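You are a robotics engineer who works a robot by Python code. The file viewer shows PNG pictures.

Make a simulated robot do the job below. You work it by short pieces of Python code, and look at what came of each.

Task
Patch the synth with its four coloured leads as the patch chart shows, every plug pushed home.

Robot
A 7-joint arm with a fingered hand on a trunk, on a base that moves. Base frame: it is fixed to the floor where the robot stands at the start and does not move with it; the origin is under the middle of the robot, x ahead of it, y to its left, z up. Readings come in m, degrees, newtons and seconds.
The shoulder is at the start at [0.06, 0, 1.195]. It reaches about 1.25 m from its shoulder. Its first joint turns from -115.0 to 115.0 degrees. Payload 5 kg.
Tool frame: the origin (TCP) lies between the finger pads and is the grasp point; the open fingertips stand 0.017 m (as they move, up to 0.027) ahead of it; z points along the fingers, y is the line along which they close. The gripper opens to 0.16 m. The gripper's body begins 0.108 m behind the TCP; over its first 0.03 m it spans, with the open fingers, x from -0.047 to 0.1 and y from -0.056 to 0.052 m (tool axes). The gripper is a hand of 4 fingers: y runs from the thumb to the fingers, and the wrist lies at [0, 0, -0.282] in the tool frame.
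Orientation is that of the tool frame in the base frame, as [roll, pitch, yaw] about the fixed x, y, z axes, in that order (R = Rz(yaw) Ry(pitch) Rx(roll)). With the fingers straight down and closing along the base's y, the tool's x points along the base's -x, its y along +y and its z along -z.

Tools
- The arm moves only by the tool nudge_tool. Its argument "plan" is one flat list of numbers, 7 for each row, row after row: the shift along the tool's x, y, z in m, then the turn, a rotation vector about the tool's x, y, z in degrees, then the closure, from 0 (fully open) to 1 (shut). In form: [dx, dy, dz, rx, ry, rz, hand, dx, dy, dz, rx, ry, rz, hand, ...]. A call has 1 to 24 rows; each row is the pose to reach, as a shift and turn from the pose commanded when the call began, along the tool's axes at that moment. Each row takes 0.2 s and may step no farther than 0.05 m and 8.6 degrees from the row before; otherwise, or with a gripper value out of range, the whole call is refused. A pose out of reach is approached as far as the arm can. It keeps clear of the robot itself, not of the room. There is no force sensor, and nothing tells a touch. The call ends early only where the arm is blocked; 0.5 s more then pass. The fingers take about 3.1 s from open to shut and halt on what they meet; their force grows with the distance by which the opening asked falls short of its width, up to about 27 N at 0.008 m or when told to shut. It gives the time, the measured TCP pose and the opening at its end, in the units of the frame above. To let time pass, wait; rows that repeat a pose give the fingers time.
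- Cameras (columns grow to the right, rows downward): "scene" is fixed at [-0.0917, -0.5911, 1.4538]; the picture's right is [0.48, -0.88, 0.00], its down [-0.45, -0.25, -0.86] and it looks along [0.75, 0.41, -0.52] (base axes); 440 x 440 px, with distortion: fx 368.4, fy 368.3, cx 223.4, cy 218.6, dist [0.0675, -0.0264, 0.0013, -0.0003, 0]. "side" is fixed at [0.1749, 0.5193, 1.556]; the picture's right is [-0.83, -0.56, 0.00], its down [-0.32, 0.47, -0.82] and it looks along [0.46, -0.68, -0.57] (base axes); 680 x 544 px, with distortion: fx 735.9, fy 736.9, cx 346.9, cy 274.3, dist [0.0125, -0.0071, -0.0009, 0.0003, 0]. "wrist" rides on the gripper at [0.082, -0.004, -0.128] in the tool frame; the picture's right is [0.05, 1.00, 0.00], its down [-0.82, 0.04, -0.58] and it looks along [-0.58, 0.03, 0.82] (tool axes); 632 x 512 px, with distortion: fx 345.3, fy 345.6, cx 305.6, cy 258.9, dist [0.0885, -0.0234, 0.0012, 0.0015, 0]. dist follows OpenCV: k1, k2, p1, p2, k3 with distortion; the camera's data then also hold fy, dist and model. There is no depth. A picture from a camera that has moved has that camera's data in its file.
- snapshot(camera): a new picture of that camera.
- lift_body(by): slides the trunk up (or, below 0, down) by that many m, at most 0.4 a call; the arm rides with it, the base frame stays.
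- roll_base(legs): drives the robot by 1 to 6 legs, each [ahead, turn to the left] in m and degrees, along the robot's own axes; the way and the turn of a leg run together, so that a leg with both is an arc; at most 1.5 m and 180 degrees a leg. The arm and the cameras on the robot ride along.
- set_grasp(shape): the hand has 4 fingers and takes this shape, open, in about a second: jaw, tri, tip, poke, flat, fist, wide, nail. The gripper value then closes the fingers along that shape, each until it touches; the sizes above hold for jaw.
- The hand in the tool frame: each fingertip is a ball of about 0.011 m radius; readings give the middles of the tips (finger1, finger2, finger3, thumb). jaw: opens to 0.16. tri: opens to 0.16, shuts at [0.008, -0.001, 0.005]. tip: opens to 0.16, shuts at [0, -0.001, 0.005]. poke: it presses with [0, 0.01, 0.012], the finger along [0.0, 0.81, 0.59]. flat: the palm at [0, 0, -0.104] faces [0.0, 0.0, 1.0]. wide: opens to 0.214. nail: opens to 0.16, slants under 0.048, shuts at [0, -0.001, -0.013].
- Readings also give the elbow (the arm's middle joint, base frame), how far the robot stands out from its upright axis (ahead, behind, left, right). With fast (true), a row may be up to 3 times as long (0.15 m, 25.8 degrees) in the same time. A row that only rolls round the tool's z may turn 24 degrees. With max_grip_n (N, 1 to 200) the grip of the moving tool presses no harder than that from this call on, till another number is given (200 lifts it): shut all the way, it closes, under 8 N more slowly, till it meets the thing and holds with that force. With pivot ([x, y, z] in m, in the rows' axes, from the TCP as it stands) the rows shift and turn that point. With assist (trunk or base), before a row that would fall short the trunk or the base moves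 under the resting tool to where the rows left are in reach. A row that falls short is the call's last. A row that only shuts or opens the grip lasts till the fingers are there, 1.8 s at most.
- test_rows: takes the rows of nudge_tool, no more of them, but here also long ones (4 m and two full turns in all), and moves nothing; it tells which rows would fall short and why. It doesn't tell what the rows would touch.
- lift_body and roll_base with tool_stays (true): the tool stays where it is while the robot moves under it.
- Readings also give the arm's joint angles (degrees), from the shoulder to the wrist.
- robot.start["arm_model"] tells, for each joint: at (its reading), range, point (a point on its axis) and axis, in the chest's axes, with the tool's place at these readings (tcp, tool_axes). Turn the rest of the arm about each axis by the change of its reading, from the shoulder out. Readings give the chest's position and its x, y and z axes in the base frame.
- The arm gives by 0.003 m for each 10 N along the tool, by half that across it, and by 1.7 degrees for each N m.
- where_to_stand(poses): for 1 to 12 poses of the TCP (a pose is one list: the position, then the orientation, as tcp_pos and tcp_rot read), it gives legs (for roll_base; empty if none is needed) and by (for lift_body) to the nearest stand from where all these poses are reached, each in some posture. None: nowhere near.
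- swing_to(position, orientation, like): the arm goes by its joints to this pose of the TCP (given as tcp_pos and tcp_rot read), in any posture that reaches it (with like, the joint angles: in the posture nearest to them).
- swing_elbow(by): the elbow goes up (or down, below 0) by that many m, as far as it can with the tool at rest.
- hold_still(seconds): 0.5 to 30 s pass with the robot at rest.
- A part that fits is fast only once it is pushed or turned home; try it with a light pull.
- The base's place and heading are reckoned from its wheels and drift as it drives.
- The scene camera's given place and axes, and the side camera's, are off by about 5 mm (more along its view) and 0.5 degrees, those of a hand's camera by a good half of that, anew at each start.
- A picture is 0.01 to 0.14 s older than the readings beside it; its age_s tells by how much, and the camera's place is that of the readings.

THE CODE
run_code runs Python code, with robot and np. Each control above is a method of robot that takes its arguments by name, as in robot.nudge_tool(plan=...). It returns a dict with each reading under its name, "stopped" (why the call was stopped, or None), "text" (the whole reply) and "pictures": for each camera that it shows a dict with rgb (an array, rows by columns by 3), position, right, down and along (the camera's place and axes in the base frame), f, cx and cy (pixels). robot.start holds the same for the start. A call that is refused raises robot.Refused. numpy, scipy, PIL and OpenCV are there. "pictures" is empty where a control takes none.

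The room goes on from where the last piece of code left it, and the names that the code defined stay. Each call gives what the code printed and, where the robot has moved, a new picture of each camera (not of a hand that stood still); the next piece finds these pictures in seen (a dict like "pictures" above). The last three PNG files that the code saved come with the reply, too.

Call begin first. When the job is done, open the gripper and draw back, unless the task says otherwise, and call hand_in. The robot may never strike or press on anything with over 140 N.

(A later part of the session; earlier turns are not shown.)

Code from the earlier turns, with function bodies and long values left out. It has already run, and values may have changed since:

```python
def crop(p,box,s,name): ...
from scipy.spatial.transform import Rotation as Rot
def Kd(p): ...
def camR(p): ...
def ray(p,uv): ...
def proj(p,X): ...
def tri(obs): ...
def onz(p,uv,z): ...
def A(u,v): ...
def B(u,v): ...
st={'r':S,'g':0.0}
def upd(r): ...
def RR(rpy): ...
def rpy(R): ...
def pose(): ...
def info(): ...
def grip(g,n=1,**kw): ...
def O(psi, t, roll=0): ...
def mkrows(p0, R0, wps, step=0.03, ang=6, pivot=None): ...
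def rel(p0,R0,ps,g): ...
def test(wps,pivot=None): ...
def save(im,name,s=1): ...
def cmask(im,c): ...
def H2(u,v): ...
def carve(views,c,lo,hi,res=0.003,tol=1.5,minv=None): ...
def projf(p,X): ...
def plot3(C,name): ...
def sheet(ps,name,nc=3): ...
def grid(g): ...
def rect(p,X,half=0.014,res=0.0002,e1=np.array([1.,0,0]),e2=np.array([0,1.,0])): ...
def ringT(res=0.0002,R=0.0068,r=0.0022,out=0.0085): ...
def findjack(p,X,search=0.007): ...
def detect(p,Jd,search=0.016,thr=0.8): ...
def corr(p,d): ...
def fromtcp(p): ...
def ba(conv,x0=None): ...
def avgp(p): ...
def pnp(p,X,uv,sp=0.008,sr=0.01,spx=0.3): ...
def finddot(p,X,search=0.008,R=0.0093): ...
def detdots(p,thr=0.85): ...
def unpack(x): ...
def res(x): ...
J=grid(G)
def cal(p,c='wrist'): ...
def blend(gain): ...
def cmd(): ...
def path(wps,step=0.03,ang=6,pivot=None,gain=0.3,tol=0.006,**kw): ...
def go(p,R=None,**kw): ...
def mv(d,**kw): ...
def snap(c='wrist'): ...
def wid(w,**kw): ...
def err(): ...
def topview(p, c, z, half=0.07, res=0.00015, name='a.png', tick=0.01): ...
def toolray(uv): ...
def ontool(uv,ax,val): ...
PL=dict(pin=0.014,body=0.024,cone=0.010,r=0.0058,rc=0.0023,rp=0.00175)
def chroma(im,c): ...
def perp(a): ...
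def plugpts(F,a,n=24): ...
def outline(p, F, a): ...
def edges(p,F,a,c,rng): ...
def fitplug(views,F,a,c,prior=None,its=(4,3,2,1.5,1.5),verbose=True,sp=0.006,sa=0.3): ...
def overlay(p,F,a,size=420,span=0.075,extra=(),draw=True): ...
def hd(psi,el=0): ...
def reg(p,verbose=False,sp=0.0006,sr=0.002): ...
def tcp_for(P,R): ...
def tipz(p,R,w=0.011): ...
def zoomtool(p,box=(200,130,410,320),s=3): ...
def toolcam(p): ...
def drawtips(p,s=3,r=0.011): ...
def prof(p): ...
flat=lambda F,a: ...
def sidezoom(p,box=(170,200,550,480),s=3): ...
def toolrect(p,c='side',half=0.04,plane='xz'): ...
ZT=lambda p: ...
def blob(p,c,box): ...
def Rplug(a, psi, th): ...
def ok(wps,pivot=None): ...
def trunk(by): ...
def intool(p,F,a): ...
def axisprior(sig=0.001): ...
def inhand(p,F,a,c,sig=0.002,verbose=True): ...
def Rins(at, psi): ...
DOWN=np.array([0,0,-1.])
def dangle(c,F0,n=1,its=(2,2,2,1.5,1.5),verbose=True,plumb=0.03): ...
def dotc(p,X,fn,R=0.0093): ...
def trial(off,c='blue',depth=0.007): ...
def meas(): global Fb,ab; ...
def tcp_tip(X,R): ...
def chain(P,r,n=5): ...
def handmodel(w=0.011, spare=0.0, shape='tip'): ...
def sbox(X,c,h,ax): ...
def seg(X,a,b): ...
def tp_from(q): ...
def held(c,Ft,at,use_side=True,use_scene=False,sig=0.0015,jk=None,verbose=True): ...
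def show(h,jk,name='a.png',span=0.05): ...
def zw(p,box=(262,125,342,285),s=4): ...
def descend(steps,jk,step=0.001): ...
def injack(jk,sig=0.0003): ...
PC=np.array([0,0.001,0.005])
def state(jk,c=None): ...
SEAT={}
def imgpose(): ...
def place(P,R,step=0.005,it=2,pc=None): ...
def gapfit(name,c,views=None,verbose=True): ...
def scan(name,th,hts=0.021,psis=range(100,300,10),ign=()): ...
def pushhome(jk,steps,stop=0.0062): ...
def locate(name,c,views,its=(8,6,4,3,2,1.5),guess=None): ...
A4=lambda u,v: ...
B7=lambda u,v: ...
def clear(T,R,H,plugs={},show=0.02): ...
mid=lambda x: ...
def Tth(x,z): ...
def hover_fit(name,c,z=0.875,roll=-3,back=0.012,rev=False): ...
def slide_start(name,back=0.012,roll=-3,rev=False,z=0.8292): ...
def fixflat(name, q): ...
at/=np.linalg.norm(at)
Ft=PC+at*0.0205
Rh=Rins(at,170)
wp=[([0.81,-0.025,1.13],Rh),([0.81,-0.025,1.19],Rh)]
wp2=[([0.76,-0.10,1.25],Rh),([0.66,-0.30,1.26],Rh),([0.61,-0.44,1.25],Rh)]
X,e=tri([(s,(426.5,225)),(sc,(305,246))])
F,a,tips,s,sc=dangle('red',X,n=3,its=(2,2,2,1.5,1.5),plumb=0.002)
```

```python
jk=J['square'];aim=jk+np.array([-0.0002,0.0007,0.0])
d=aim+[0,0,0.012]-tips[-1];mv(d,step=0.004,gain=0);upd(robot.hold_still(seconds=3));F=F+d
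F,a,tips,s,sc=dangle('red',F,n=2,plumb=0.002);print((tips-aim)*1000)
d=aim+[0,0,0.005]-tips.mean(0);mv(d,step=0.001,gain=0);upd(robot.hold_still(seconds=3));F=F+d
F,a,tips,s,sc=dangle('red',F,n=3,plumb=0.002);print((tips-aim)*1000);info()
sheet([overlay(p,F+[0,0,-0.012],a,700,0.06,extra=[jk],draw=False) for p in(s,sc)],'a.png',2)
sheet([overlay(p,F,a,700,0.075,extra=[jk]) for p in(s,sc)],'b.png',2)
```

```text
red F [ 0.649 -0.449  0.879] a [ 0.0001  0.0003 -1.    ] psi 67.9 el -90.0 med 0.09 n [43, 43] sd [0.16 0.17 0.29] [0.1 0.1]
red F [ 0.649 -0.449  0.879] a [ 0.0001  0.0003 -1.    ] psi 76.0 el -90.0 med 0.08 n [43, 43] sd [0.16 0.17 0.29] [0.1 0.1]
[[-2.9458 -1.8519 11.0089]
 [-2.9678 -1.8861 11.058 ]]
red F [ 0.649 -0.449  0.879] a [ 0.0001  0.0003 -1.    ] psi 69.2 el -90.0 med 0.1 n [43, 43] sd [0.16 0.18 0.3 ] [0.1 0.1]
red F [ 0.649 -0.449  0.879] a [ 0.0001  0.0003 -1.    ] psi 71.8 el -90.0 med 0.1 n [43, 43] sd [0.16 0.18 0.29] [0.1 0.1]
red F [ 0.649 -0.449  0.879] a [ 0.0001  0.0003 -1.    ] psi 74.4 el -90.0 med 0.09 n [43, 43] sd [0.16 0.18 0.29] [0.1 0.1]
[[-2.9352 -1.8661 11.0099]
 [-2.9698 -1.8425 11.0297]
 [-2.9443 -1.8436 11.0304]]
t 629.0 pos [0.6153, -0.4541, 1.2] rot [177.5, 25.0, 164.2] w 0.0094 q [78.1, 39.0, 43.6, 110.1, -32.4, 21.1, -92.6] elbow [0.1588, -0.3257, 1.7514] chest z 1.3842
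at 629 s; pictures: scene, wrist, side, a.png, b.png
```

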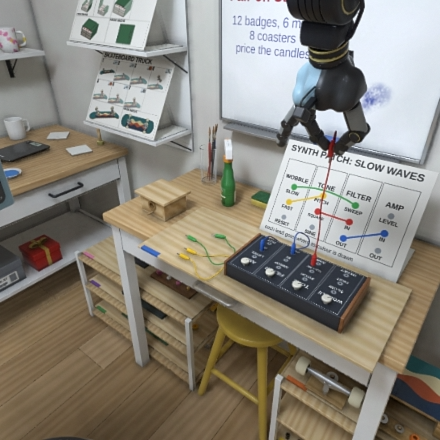

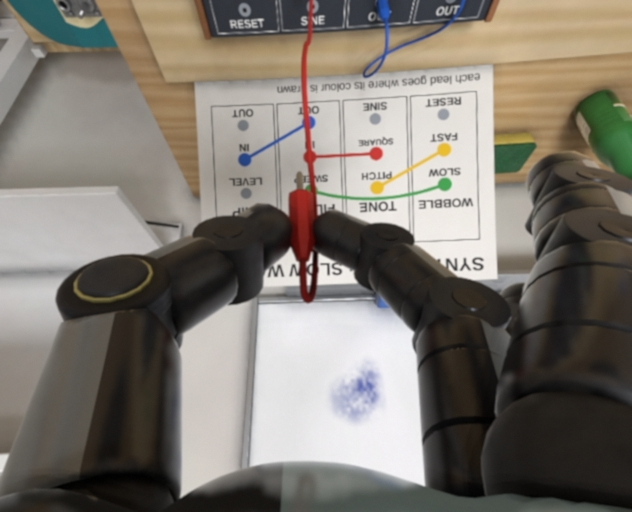

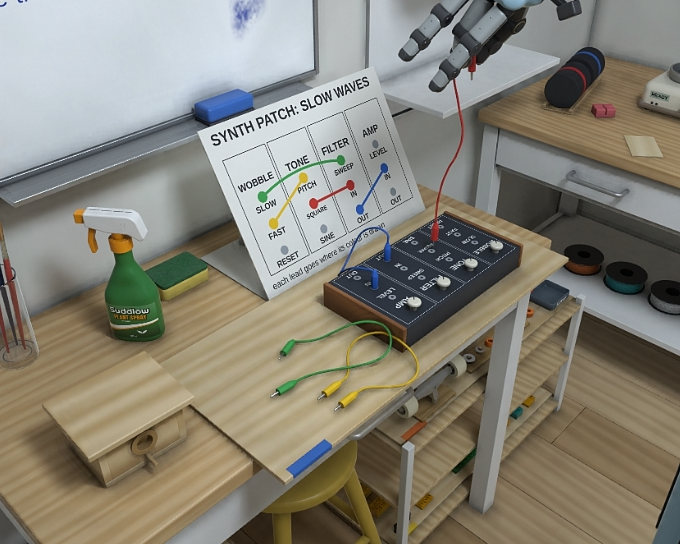

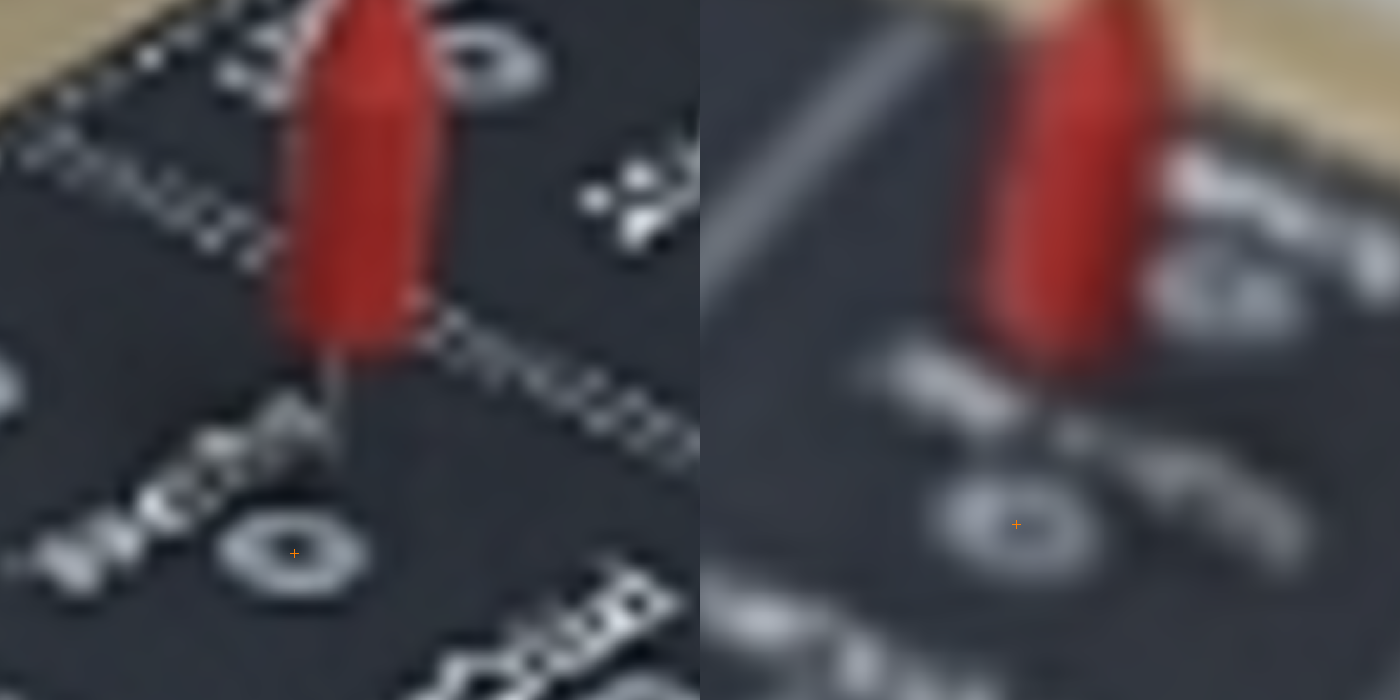

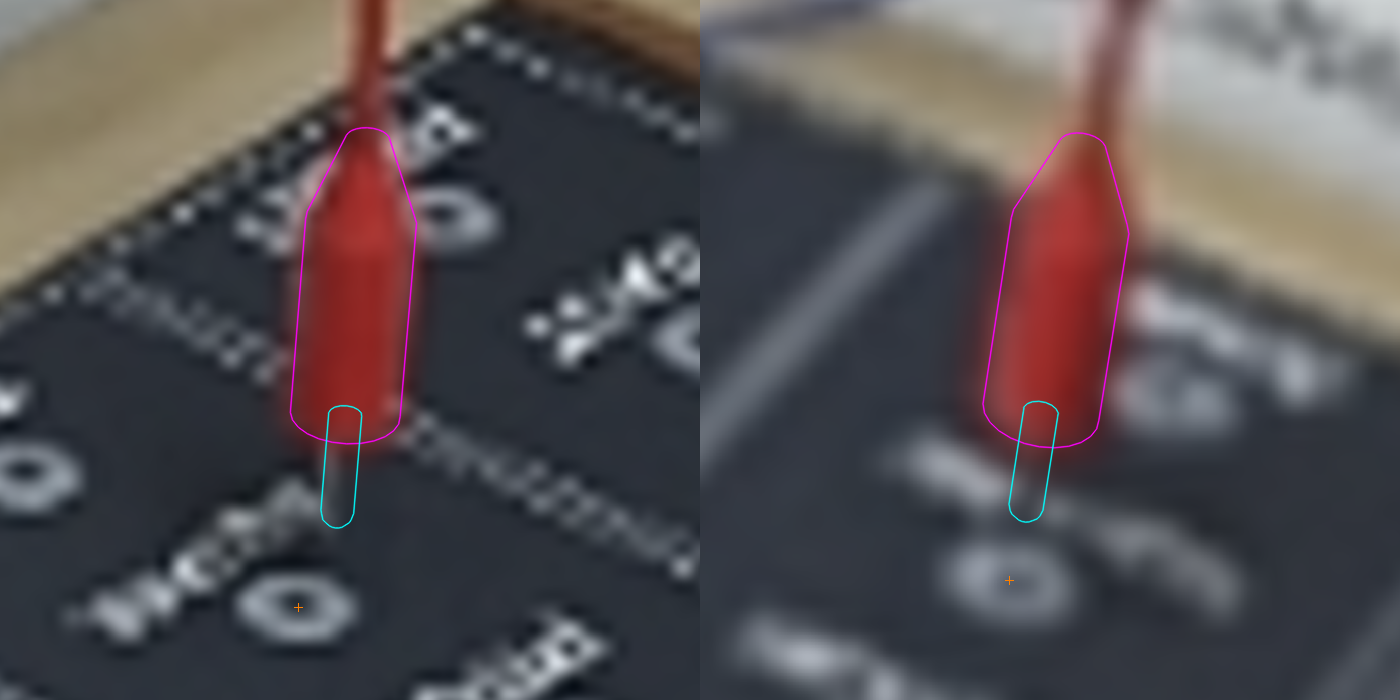

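```python
for dz in(0.004,0.003,0.003,0.003):
    mv([0,0,dz],step=0.001,gain=0)
    F,a,tips,s,sc=dangle('red',F,n=1,plumb=0.002,verbose=False,its=(3,3,2,2,1.5,1.5));print(cmd()[0],np.round((tips-aim)*1000,2),st['r']['t'])
for i in range(4):
    upd(robot.hold_still(seconds=0.5))
    F,a,tips,s,sc=dangle('red',F,n=1,plumb=0.002,verbose=False,its=(3,3,2,2,1.5,1.5));print(np.round((tips-aim)*1000,2),st['r']['t'])
sheet([overlay(p,F,a,500,0.075,extra=[jk]) for p in(s,sc)],'b.png',2)
```

```text
[ 0.6151 -0.4548  1.2062] [[-1.48 -2.79  8.83]] 630.0
[ 0.6151 -0.4548  1.2092] [[-0.71 -3.26 11.88]] 631.4
[ 0.6151 -0.4548  1.2122] [[-0.74 -3.33 14.97]] 632.4
[ 0.6151 -0.4548  1.2152] [[-0.6  -3.36 17.99]] 633.4
[[-0.58 -3.45 17.95]] 634.1
[[-0.55 -3.43 17.9 ]] 634.6
[[-0.56 -3.44 17.95]] 635.1
[[-0.6  -3.43 17.98]] 635.6
at 636 s; pictures: scene, wrist, side, b.png
```

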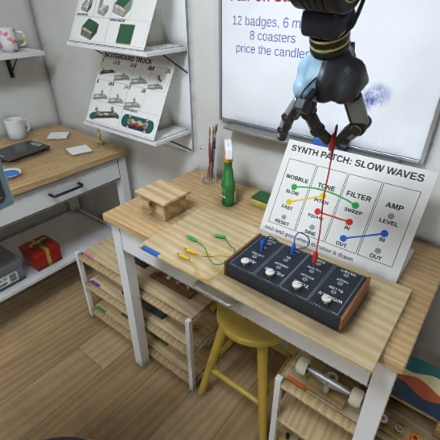

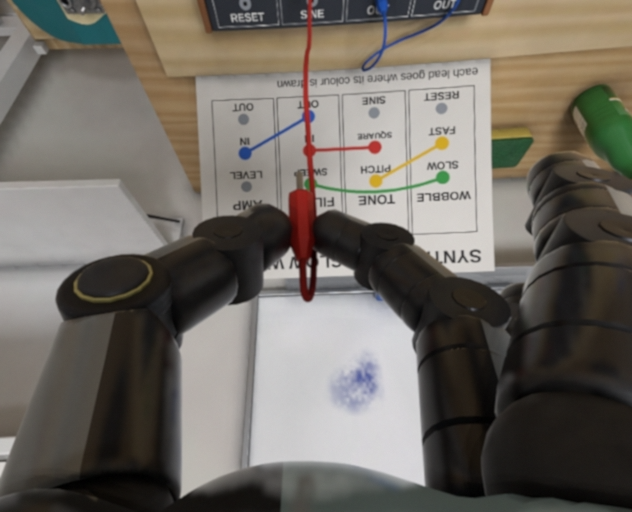

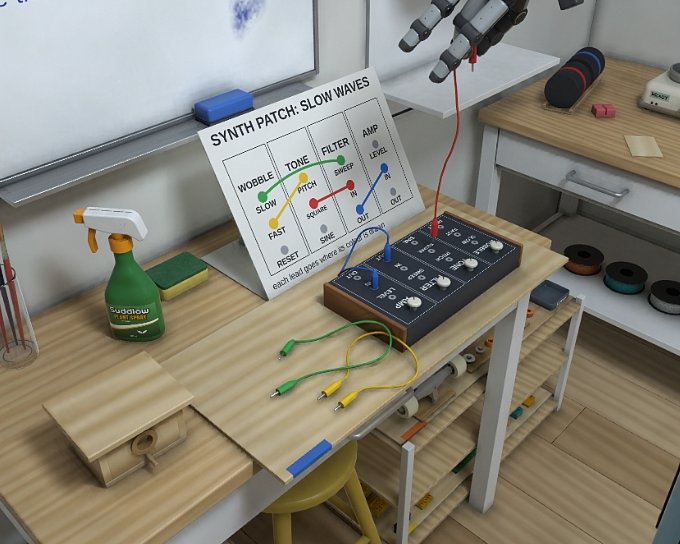

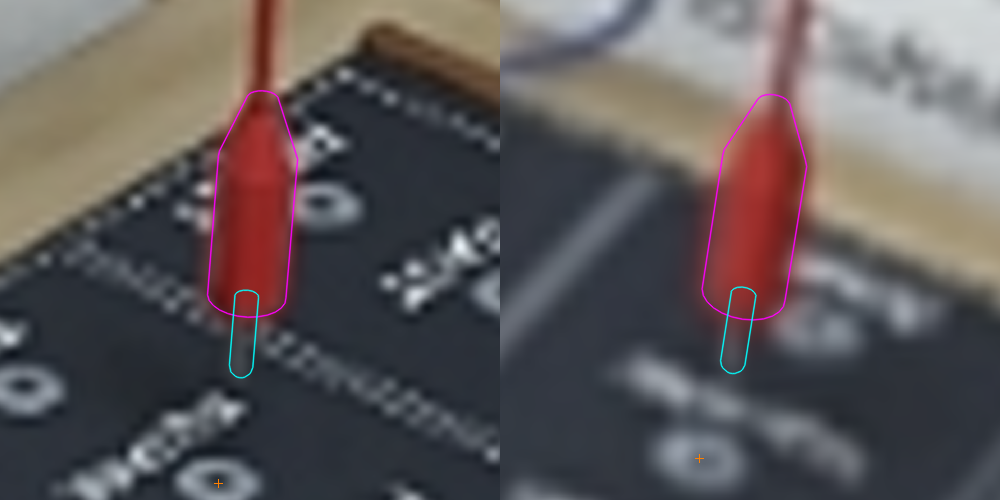

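```python
def dstep(d,c='red',step=0.001):
    global F,tips,s,sc,a
    mv(d,step=step,gain=0)
    F,a,tips,s,sc=dangle(c,F+np.array(d)*0.7,n=1,plumb=0.002,verbose=False,its=(3,3,2,2,1.5,1.5));print(np.round(cmd()[0],4),np.round(pose()[0]-cmd()[0],4),'tip-aim',np.round((tips[0]-aim)*1000,2),st['r']['t'])
    return tips[0]-aim
e=dstep([0.0006,0.0034,0.002])
e=dstep([0,0,-0.005])
e=dstep([-e[0]*0.8,-e[1]*0.8,-0.005])
e=dstep([-e[0]*0.8,-e[1]*0.8,-0.004])
sheet([overlay(p,F,a,600,0.075,extra=[jk]) for p in(s,sc)],'b.png',2)
```

```text
[ 0.6157 -0.4514  1.2172] [ 0.0012 -0.0012 -0.0008] tip-aim [-0.73 -2.57 20.44] 636.8
[ 0.6157 -0.4514  1.2122] [ 0.0001 -0.0003 -0.001 ] tip-aim [ 0.14 -1.37 15.44] 638.6
[ 0.6156 -0.4503  1.2072] [-0.0007 -0.0006 -0.0007] tip-aim [ 0.21 -1.23 15.47] 640.0
[ 0.6155 -0.4493  1.2032] [ 0.0005 -0.0014 -0.0008] tip-aim [ 0.2  -1.24 15.45] 641.5
at 642 s; pictures: scene, wrist, side, b.png
```

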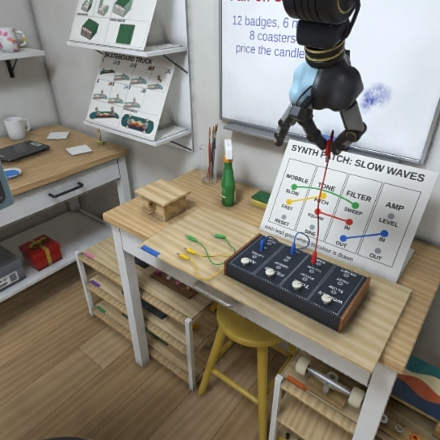

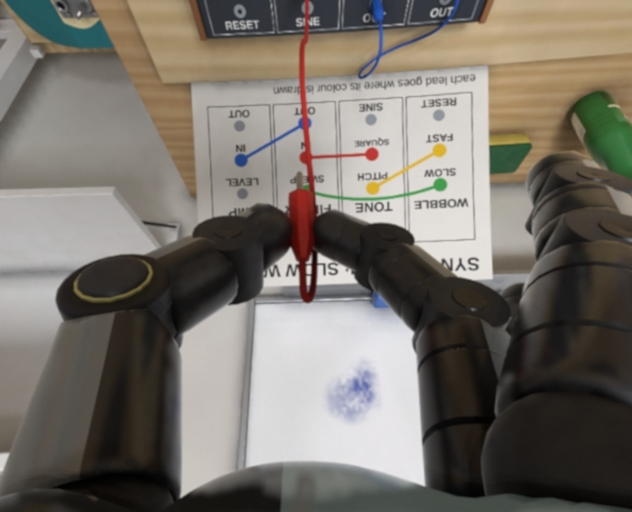

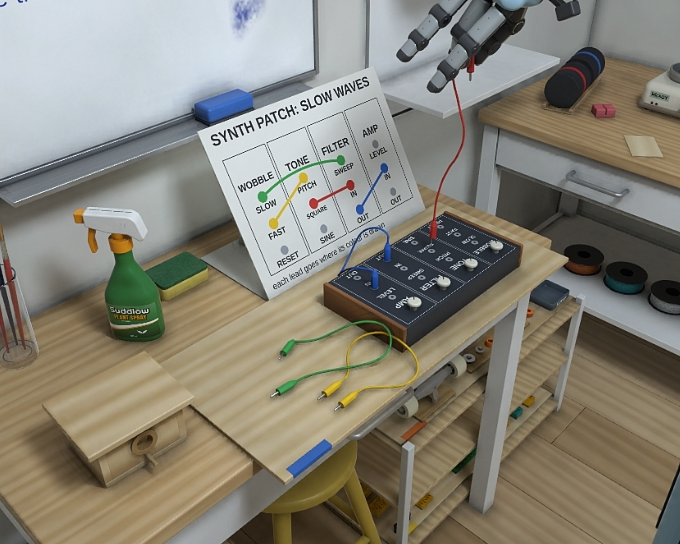

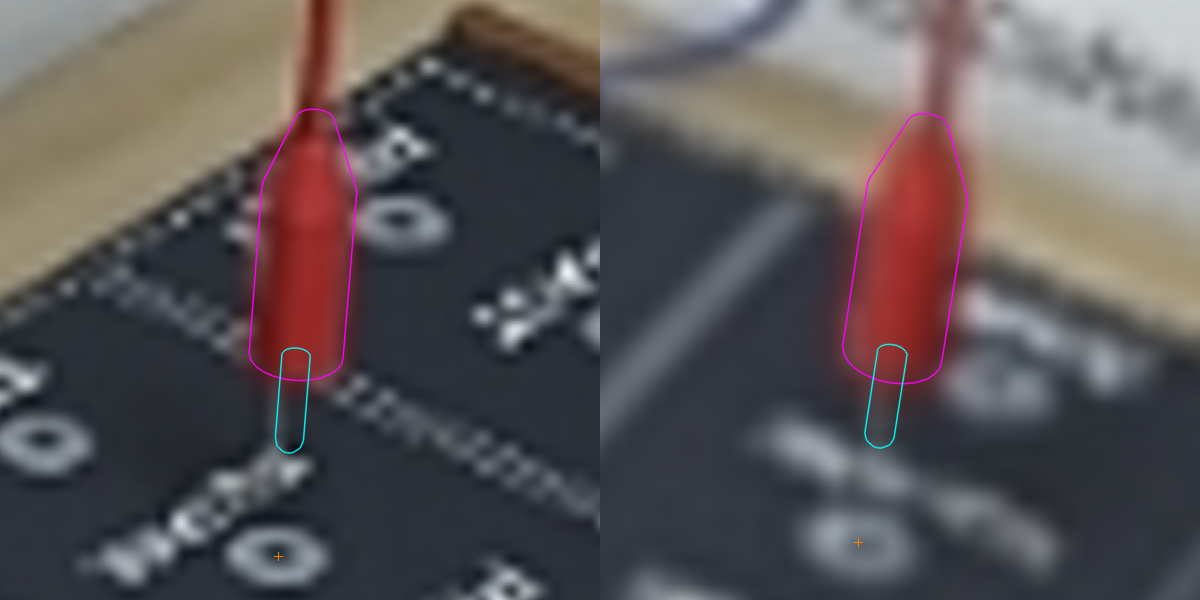

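```python
Rc=cmd()[1]
def updown(xy,ztop,zbot,c='red',zoff=None):
    global F,tips,s,sc,a
    path([([xy[0],xy[1],ztop],Rc),([xy[0],xy[1],zbot],Rc)],step=0.0015,gain=0)
    F0=np.array([aim[0],aim[1],aim[2]+max(zbot-zoff,0)+PL['pin']])
    F,a,tips,s,sc=dangle(c,F0,n=1,plumb=0.002,verbose=False,its=(3,3,2,2,1.5,1.5));print(np.round(cmd()[0],4),np.round(pose()[0]-cmd()[0],4),'tip-aim',np.round((tips[0]-aim)*1000,2),st['r']['t'])
    return tips[0]-aim
zoff=1.2122-0.01544
e=updown((0.6155,-0.4502),1.2152,1.2012,zoff=zoff)
sheet([overlay(p,F,a,600,0.075,extra=[jk]) for p in(s,sc)],'b.png',2)
```

```text
[ 0.6155 -0.4502  1.2012] [-0.0004 -0.0007 -0.0004] tip-aim [0.03 0.45 4.81] 645.7
at 646 s; pictures: scene, wrist, side, b.png
```

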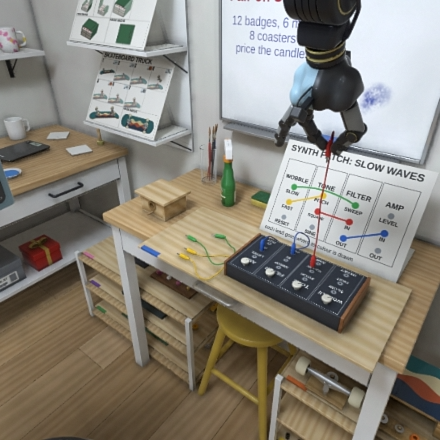

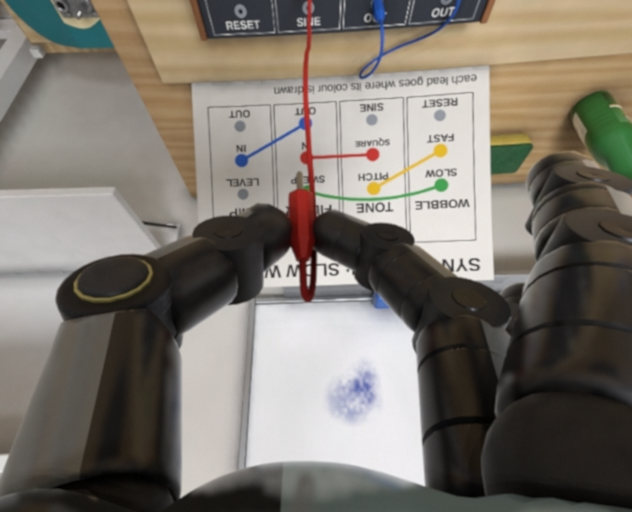

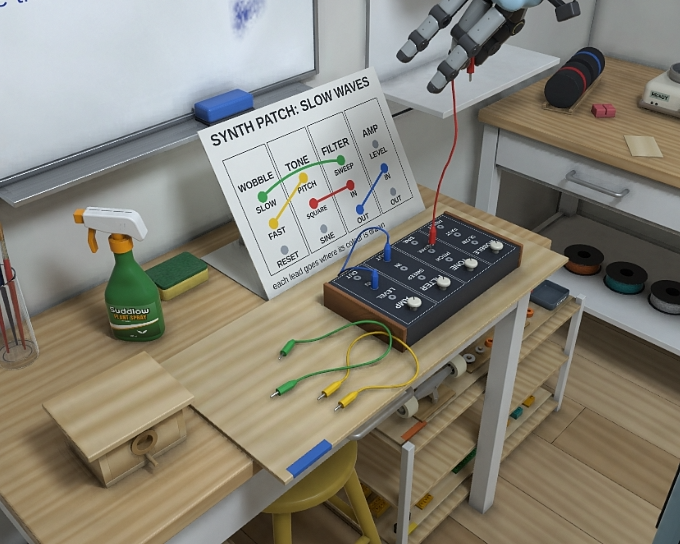

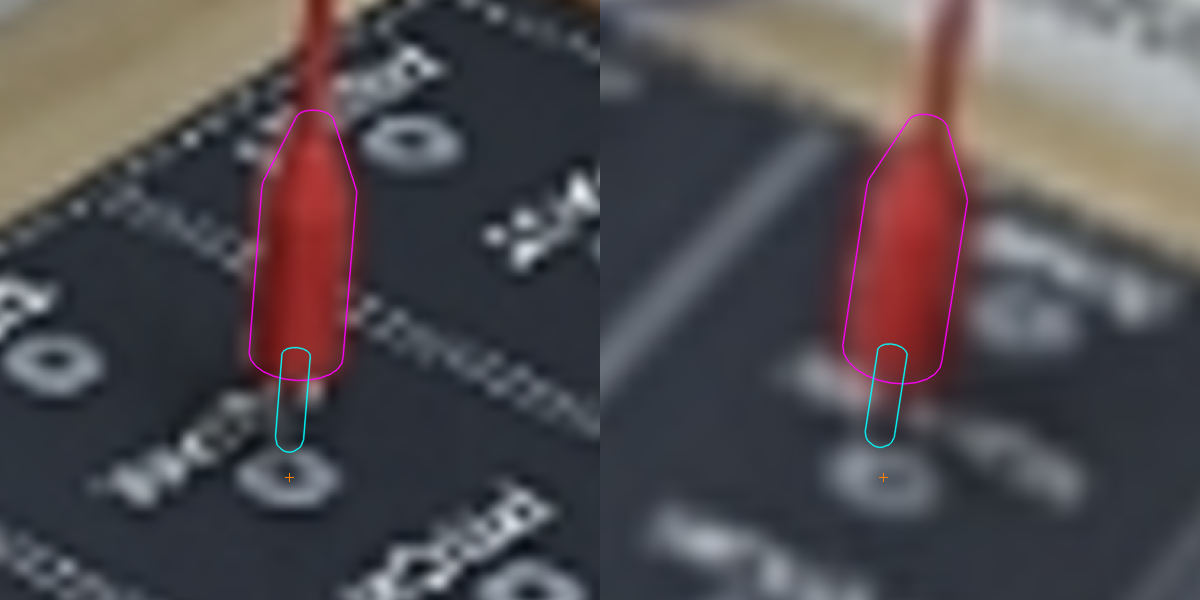

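```python
e=updown((0.6155,-0.4508),1.2045,1.1885,zoff=zoff)
F1,a1=fitplug([s,sc],F,DOWN,'red',prior=lambda F,a:a[:2]/0.1);print('tip-jack',(F1+a1*PL['pin']-jk)*1000)
sheet([overlay(p,F1,a1,600,0.075,extra=[jk]) for p in(s,sc)]+[overlay(p,F1,a1,600,0.075,draw=False) for p in(s,sc)],'b.png',2)
```

```text
[ 0.6155 -0.4508  1.1885] [-0.0001 -0.0009  0.0003] tip-aim [ 4.36  0.33 -0.87] 649.1
red F [ 0.6544 -0.4472  0.8671] a [-0.1895 -0.0363 -0.9812] psi -169.2 el -78.9 med 0.13 n [43, 43] sd [0.36 0.33 0.29] [1.1 1.2]
tip-jack [-0.3983  0.1604 -0.5855]
at 649 s; pictures: scene, wrist, side, b.png
```

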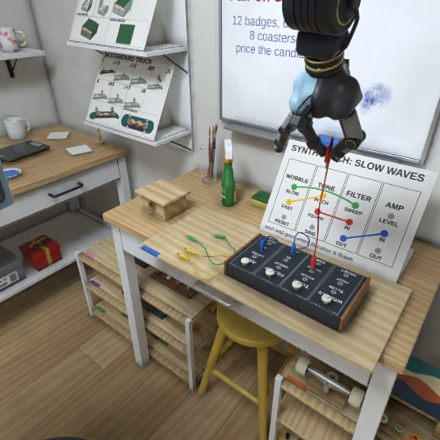

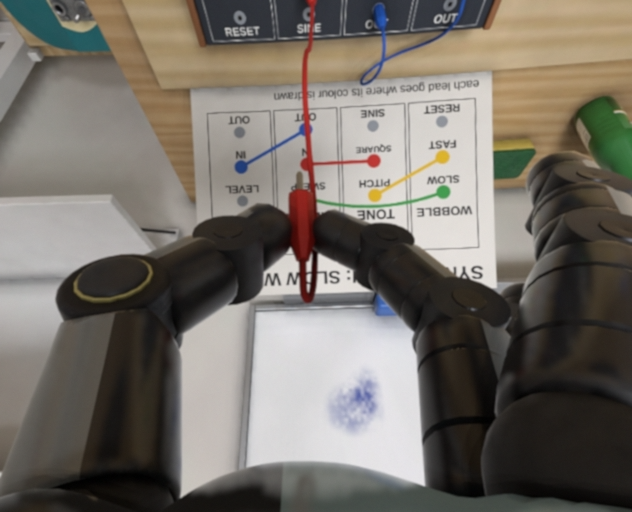

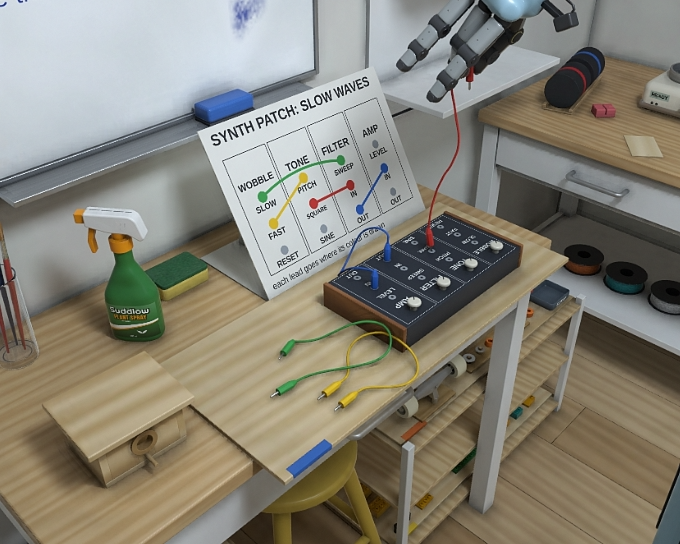

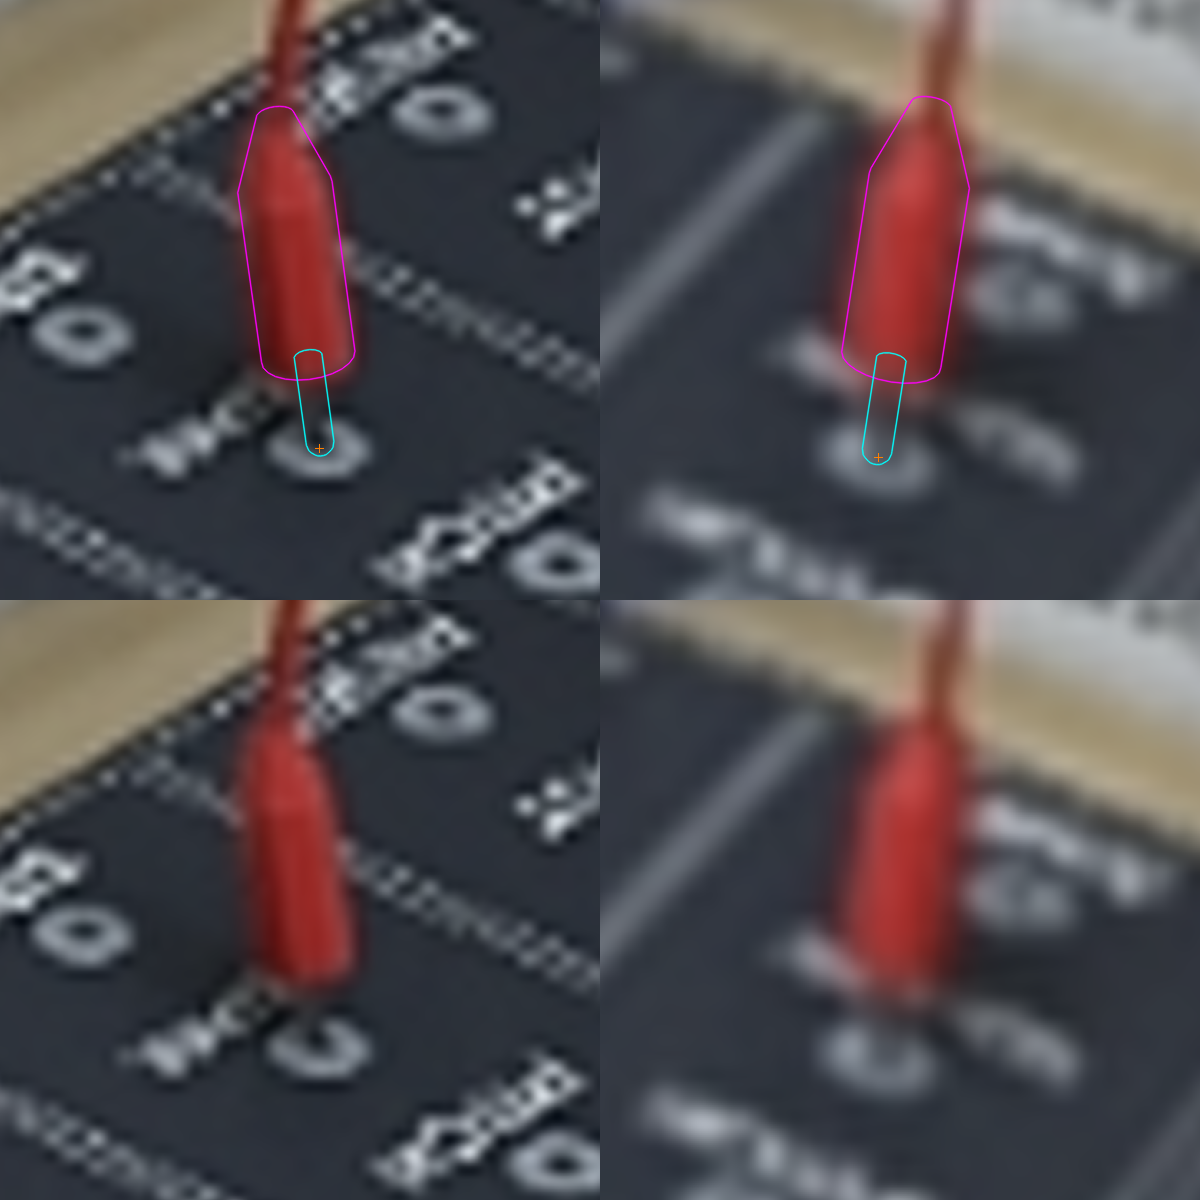

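```python
Bst=(F1,a1)
def chkB(c,jk,name=None):
    global Bst
    s=cal(snap('side'),'side');sc=cal(snap('scene'),'scene')
    Bst=fitplug([s,sc],*Bst,c,prior=lambda F,a:a[:2]/0.3,verbose=False,its=(2,2,1.5,1.5));F1,a1=Bst
    print('B tip-jack',np.round((F1+a1*PL['pin']-jk)*1000,1),'a',np.round(a1,2));return s,sc
wp=[([0.63,-0.45,1.165],Rh),([0.665,-0.45,1.13],Rh),([0.69,-0.445,1.08],Rh)]
print(ok(wp+[([0.69,-0.43,1.0],Rh),(tcp_for(J['fil_in']+[0,0,0.05],Rh),Rh)]))
ims=[]
for x in wp:
    path([x],step=0.006);s,sc=chkB('red',jk);ims.append(sidezoom(s,(300,40,560,320),2))
info();sheet(ims,'a.png',3)
```

```text
True
B tip-jack [-0.2  0.6 -0.5] a [-0.22 -0.02 -0.97]
B tip-jack [-1.2  0.3 -0.3] a [-0.26 -0.03 -0.96]
B tip-jack [-0.8  0.1 -0.4] a [-0.25 -0.03 -0.97]
t 655.5 pos [0.691, -0.445, 1.0816] rot [177.8, 25.2, 163.8] w 0.0094 q [60.6, 49.2, 28.5, 103.0, -37.4, 12.0, -84.2] elbow [0.2738, -0.3391, 1.6822] chest z 1.3842
at 656 s; pictures: scene, wrist, side, a.png
```

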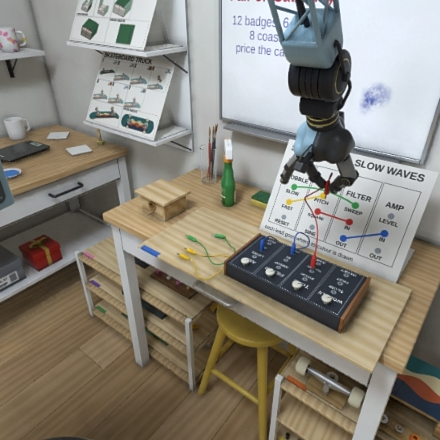

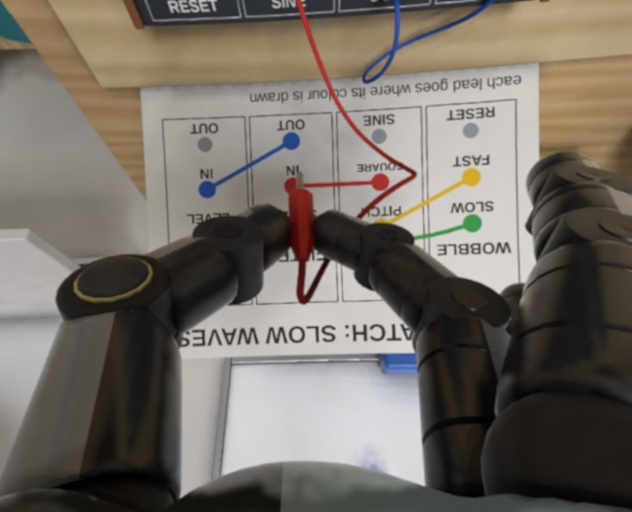

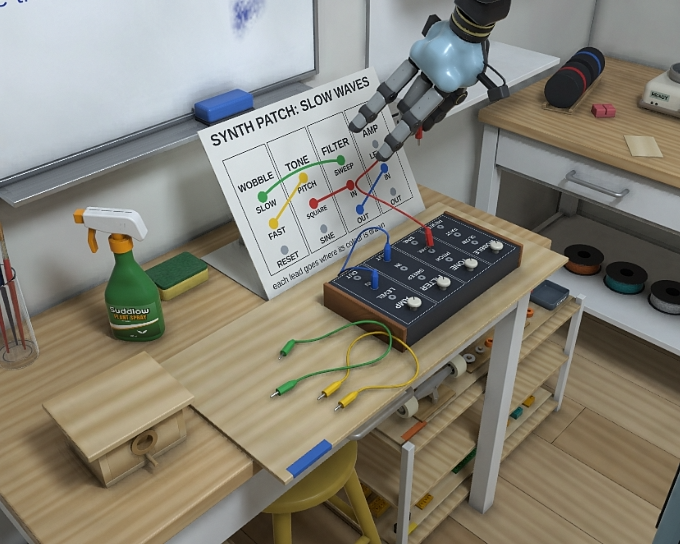

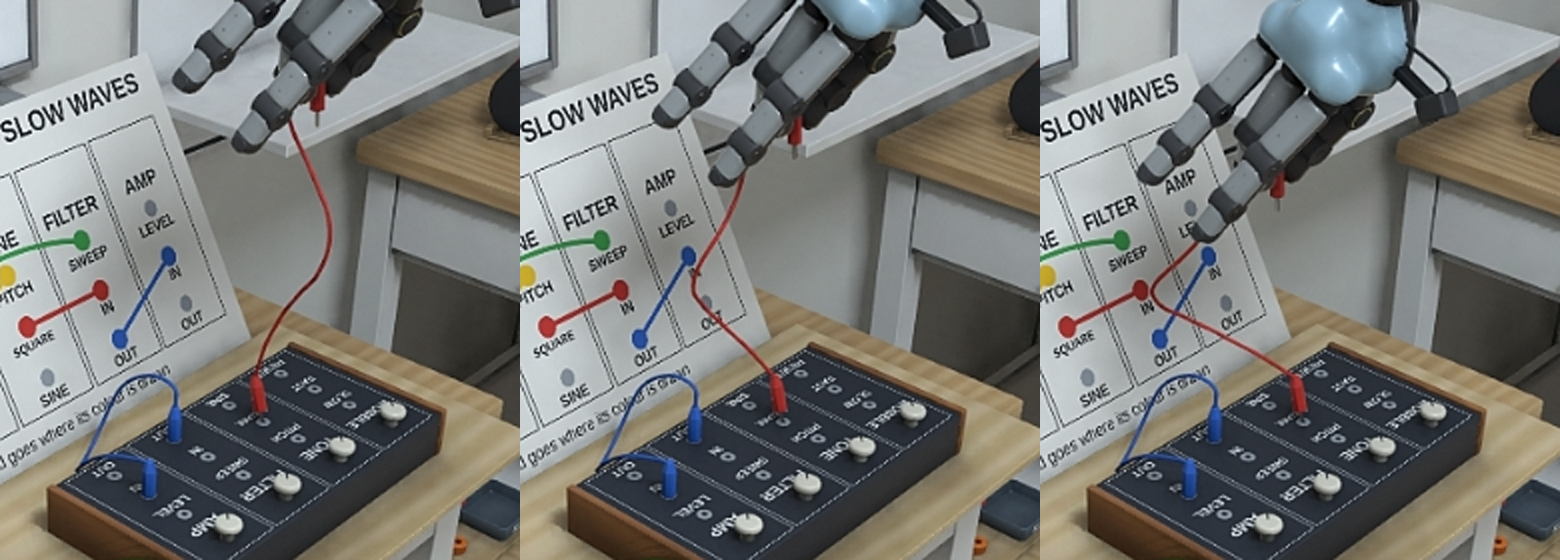

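```python
wp=[([0.69,-0.40,1.04],Rh),([0.68,-0.375,0.99],Rh),([0.667,-0.375,0.95],Rh)]
ims=[]
for x in wp:
    path([x],step=0.006);s,sc=chkB('red',jk);ims.append(sidezoom(s,(280,100,540,380),2))
info();sheet(ims,'a.png',3)
```

```text
B tip-jack [-0.4 -0.1 -0.6] a [-0.23 -0.03 -0.97]
B tip-jack [-0.2 -0.1 -0.6] a [-0.22 -0.04 -0.98]
B tip-jack [-0.3  0.2 -0.6] a [-0.22 -0.03 -0.97]
t 663.3 pos [0.6664, -0.3749, 0.95] rot [177.4, 25.0, 164.0] w 0.0094 q [43.6, 55.5, 9.4, 108.8, -36.4, -7.5, -77.4] elbow [0.3804, -0.296, 1.6307] chest z 1.3842
at 663 s; pictures: scene, wrist, side, a.png
```

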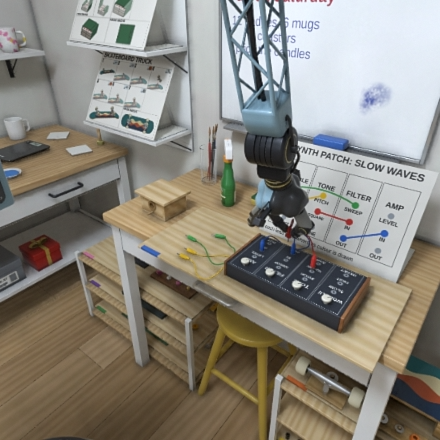

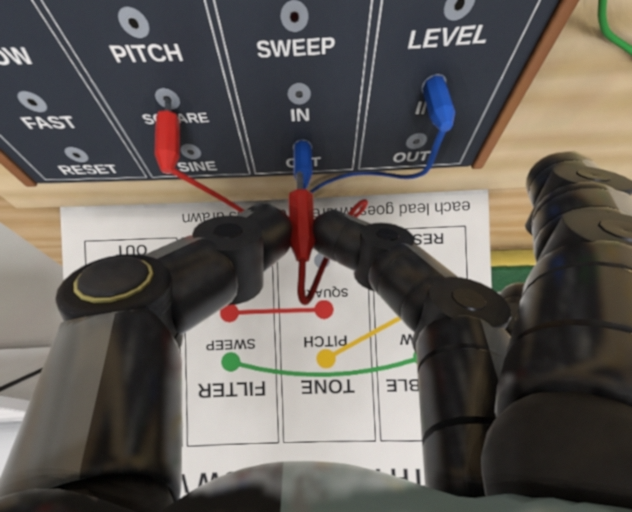

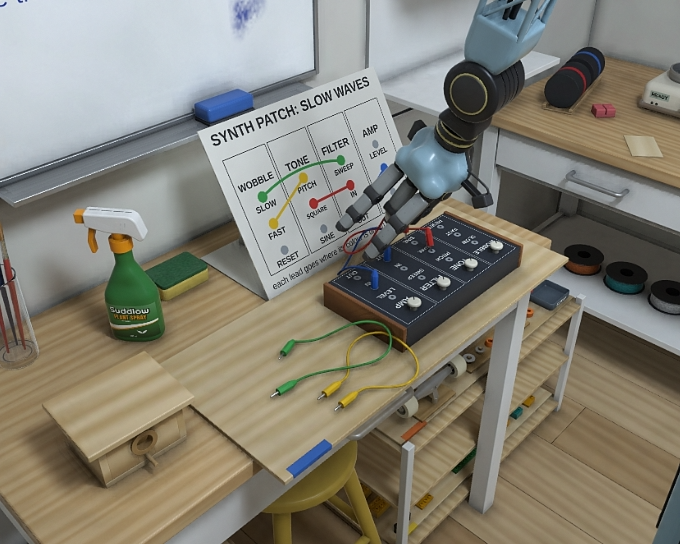

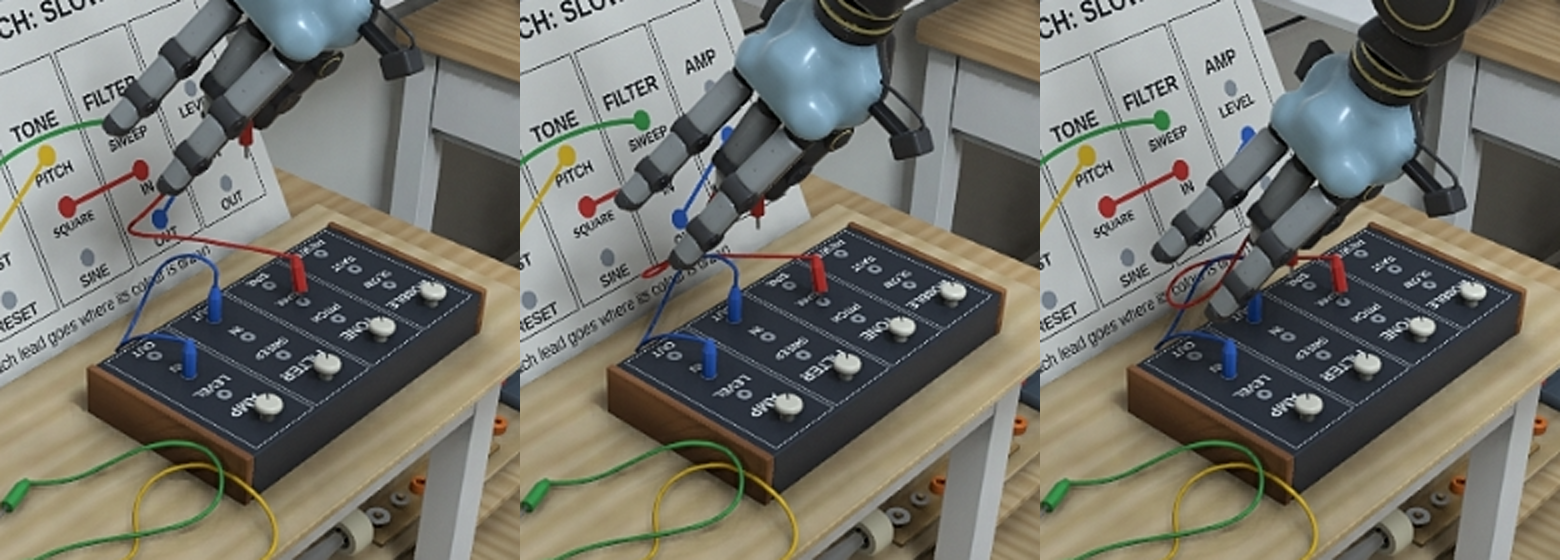

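```python
jA=J['fil_in']
Rh=Rins(at,174)
print(Rot.from_matrix(Rh).as_euler('xyz',degrees=True))
h=held('red',Ft,at,jk=jA,sig=0.001)
tipt=Ft+at*PL['pin']
go(tcp_tip(jA+[0,0,0.012],Rh),Rh,step=0.005,ang=2,gain=0)
h=held('red',Ft,at,jk=jA,sig=0.001);show(h,jA);chkB('red',jk);info()
```

```text
[177.4729  24.9787 168.0333]
tip-jack [ 4.04 -1.06 55.84] tilt [-1.4 -0.5] theta 26.3 pinch 21.0 off [-0.9 -0.7  0.4] tcp(img) [ 0.6663 -0.3753  0.9493] cmd-img [0.5 0.3 0.7]
tip-jack [-0.56 -0.62 12.39] tilt [-0.4 -0.4] theta 25.5 pinch 20.5 off [-0.1 -0.8 -0. ] tcp(img) [ 0.662  -0.3752  0.9053] cmd-img [ 0.2 -0.4 -0.4]
B tip-jack [-0.4  0.4 -0.5] a [-0.23 -0.01 -0.97]
t 665.7 pos [0.6626, -0.3753, 0.9043] rot [177.3, 25.0, 168.2] w 0.0094 q [45.2, 60.4, 10.0, 106.4, -40.3, -9.2, -79.6] elbow [0.3851, -0.3147, 1.5939] chest z 1.3842
at 666 s; pictures: scene, wrist, side, a.png
```

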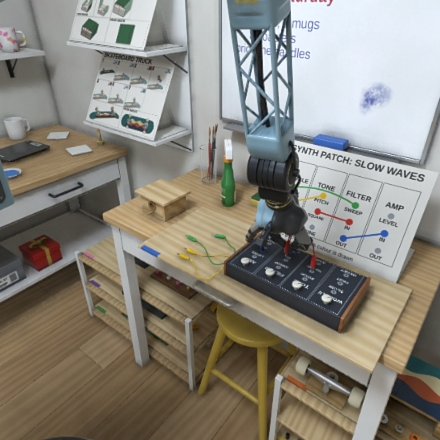

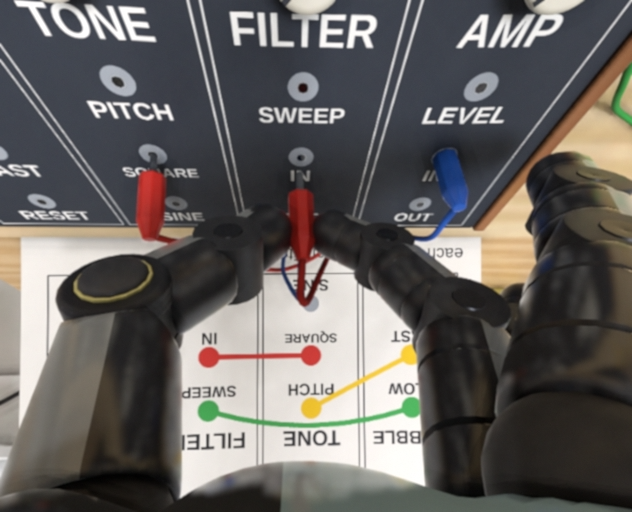

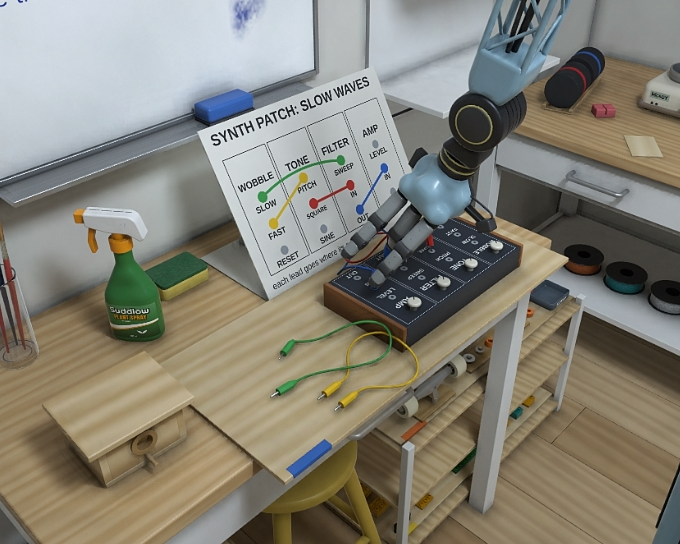

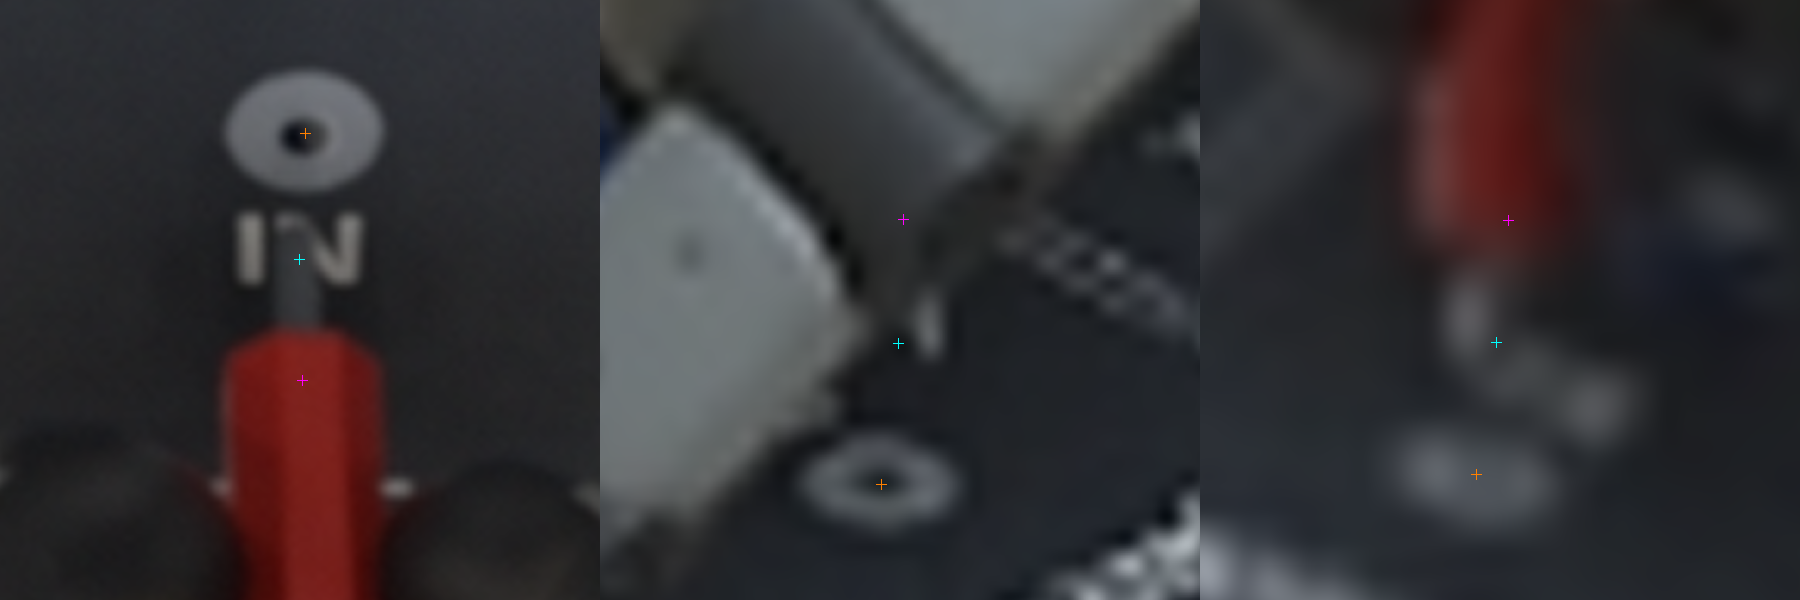

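```python
at2=np.array([np.sin(np.radians(30)),-0.04,np.cos(np.radians(30))]);at2/=np.linalg.norm(at2)
h=held('red',PC+at2*0.02,at2,jk=jA,sig=0.002,use_side=False,use_scene=True);show(h,jA)
sheet([overlay(h[k],h['F'],h['a'],600,0.06) for k in('q','s','sc')],'b.png',3)
```

```text
tip-jack [-2.05 -0.38 14.94] tilt [ 3.4 -0.9] theta 21.6 pinch 17.8 off [ 3.4 -1.  -1.4] tcp(img) [ 0.662  -0.3752  0.9053] cmd-img [ 0.2 -0.4 -0.4]
at 666 s; pictures: a.png, b.png
```

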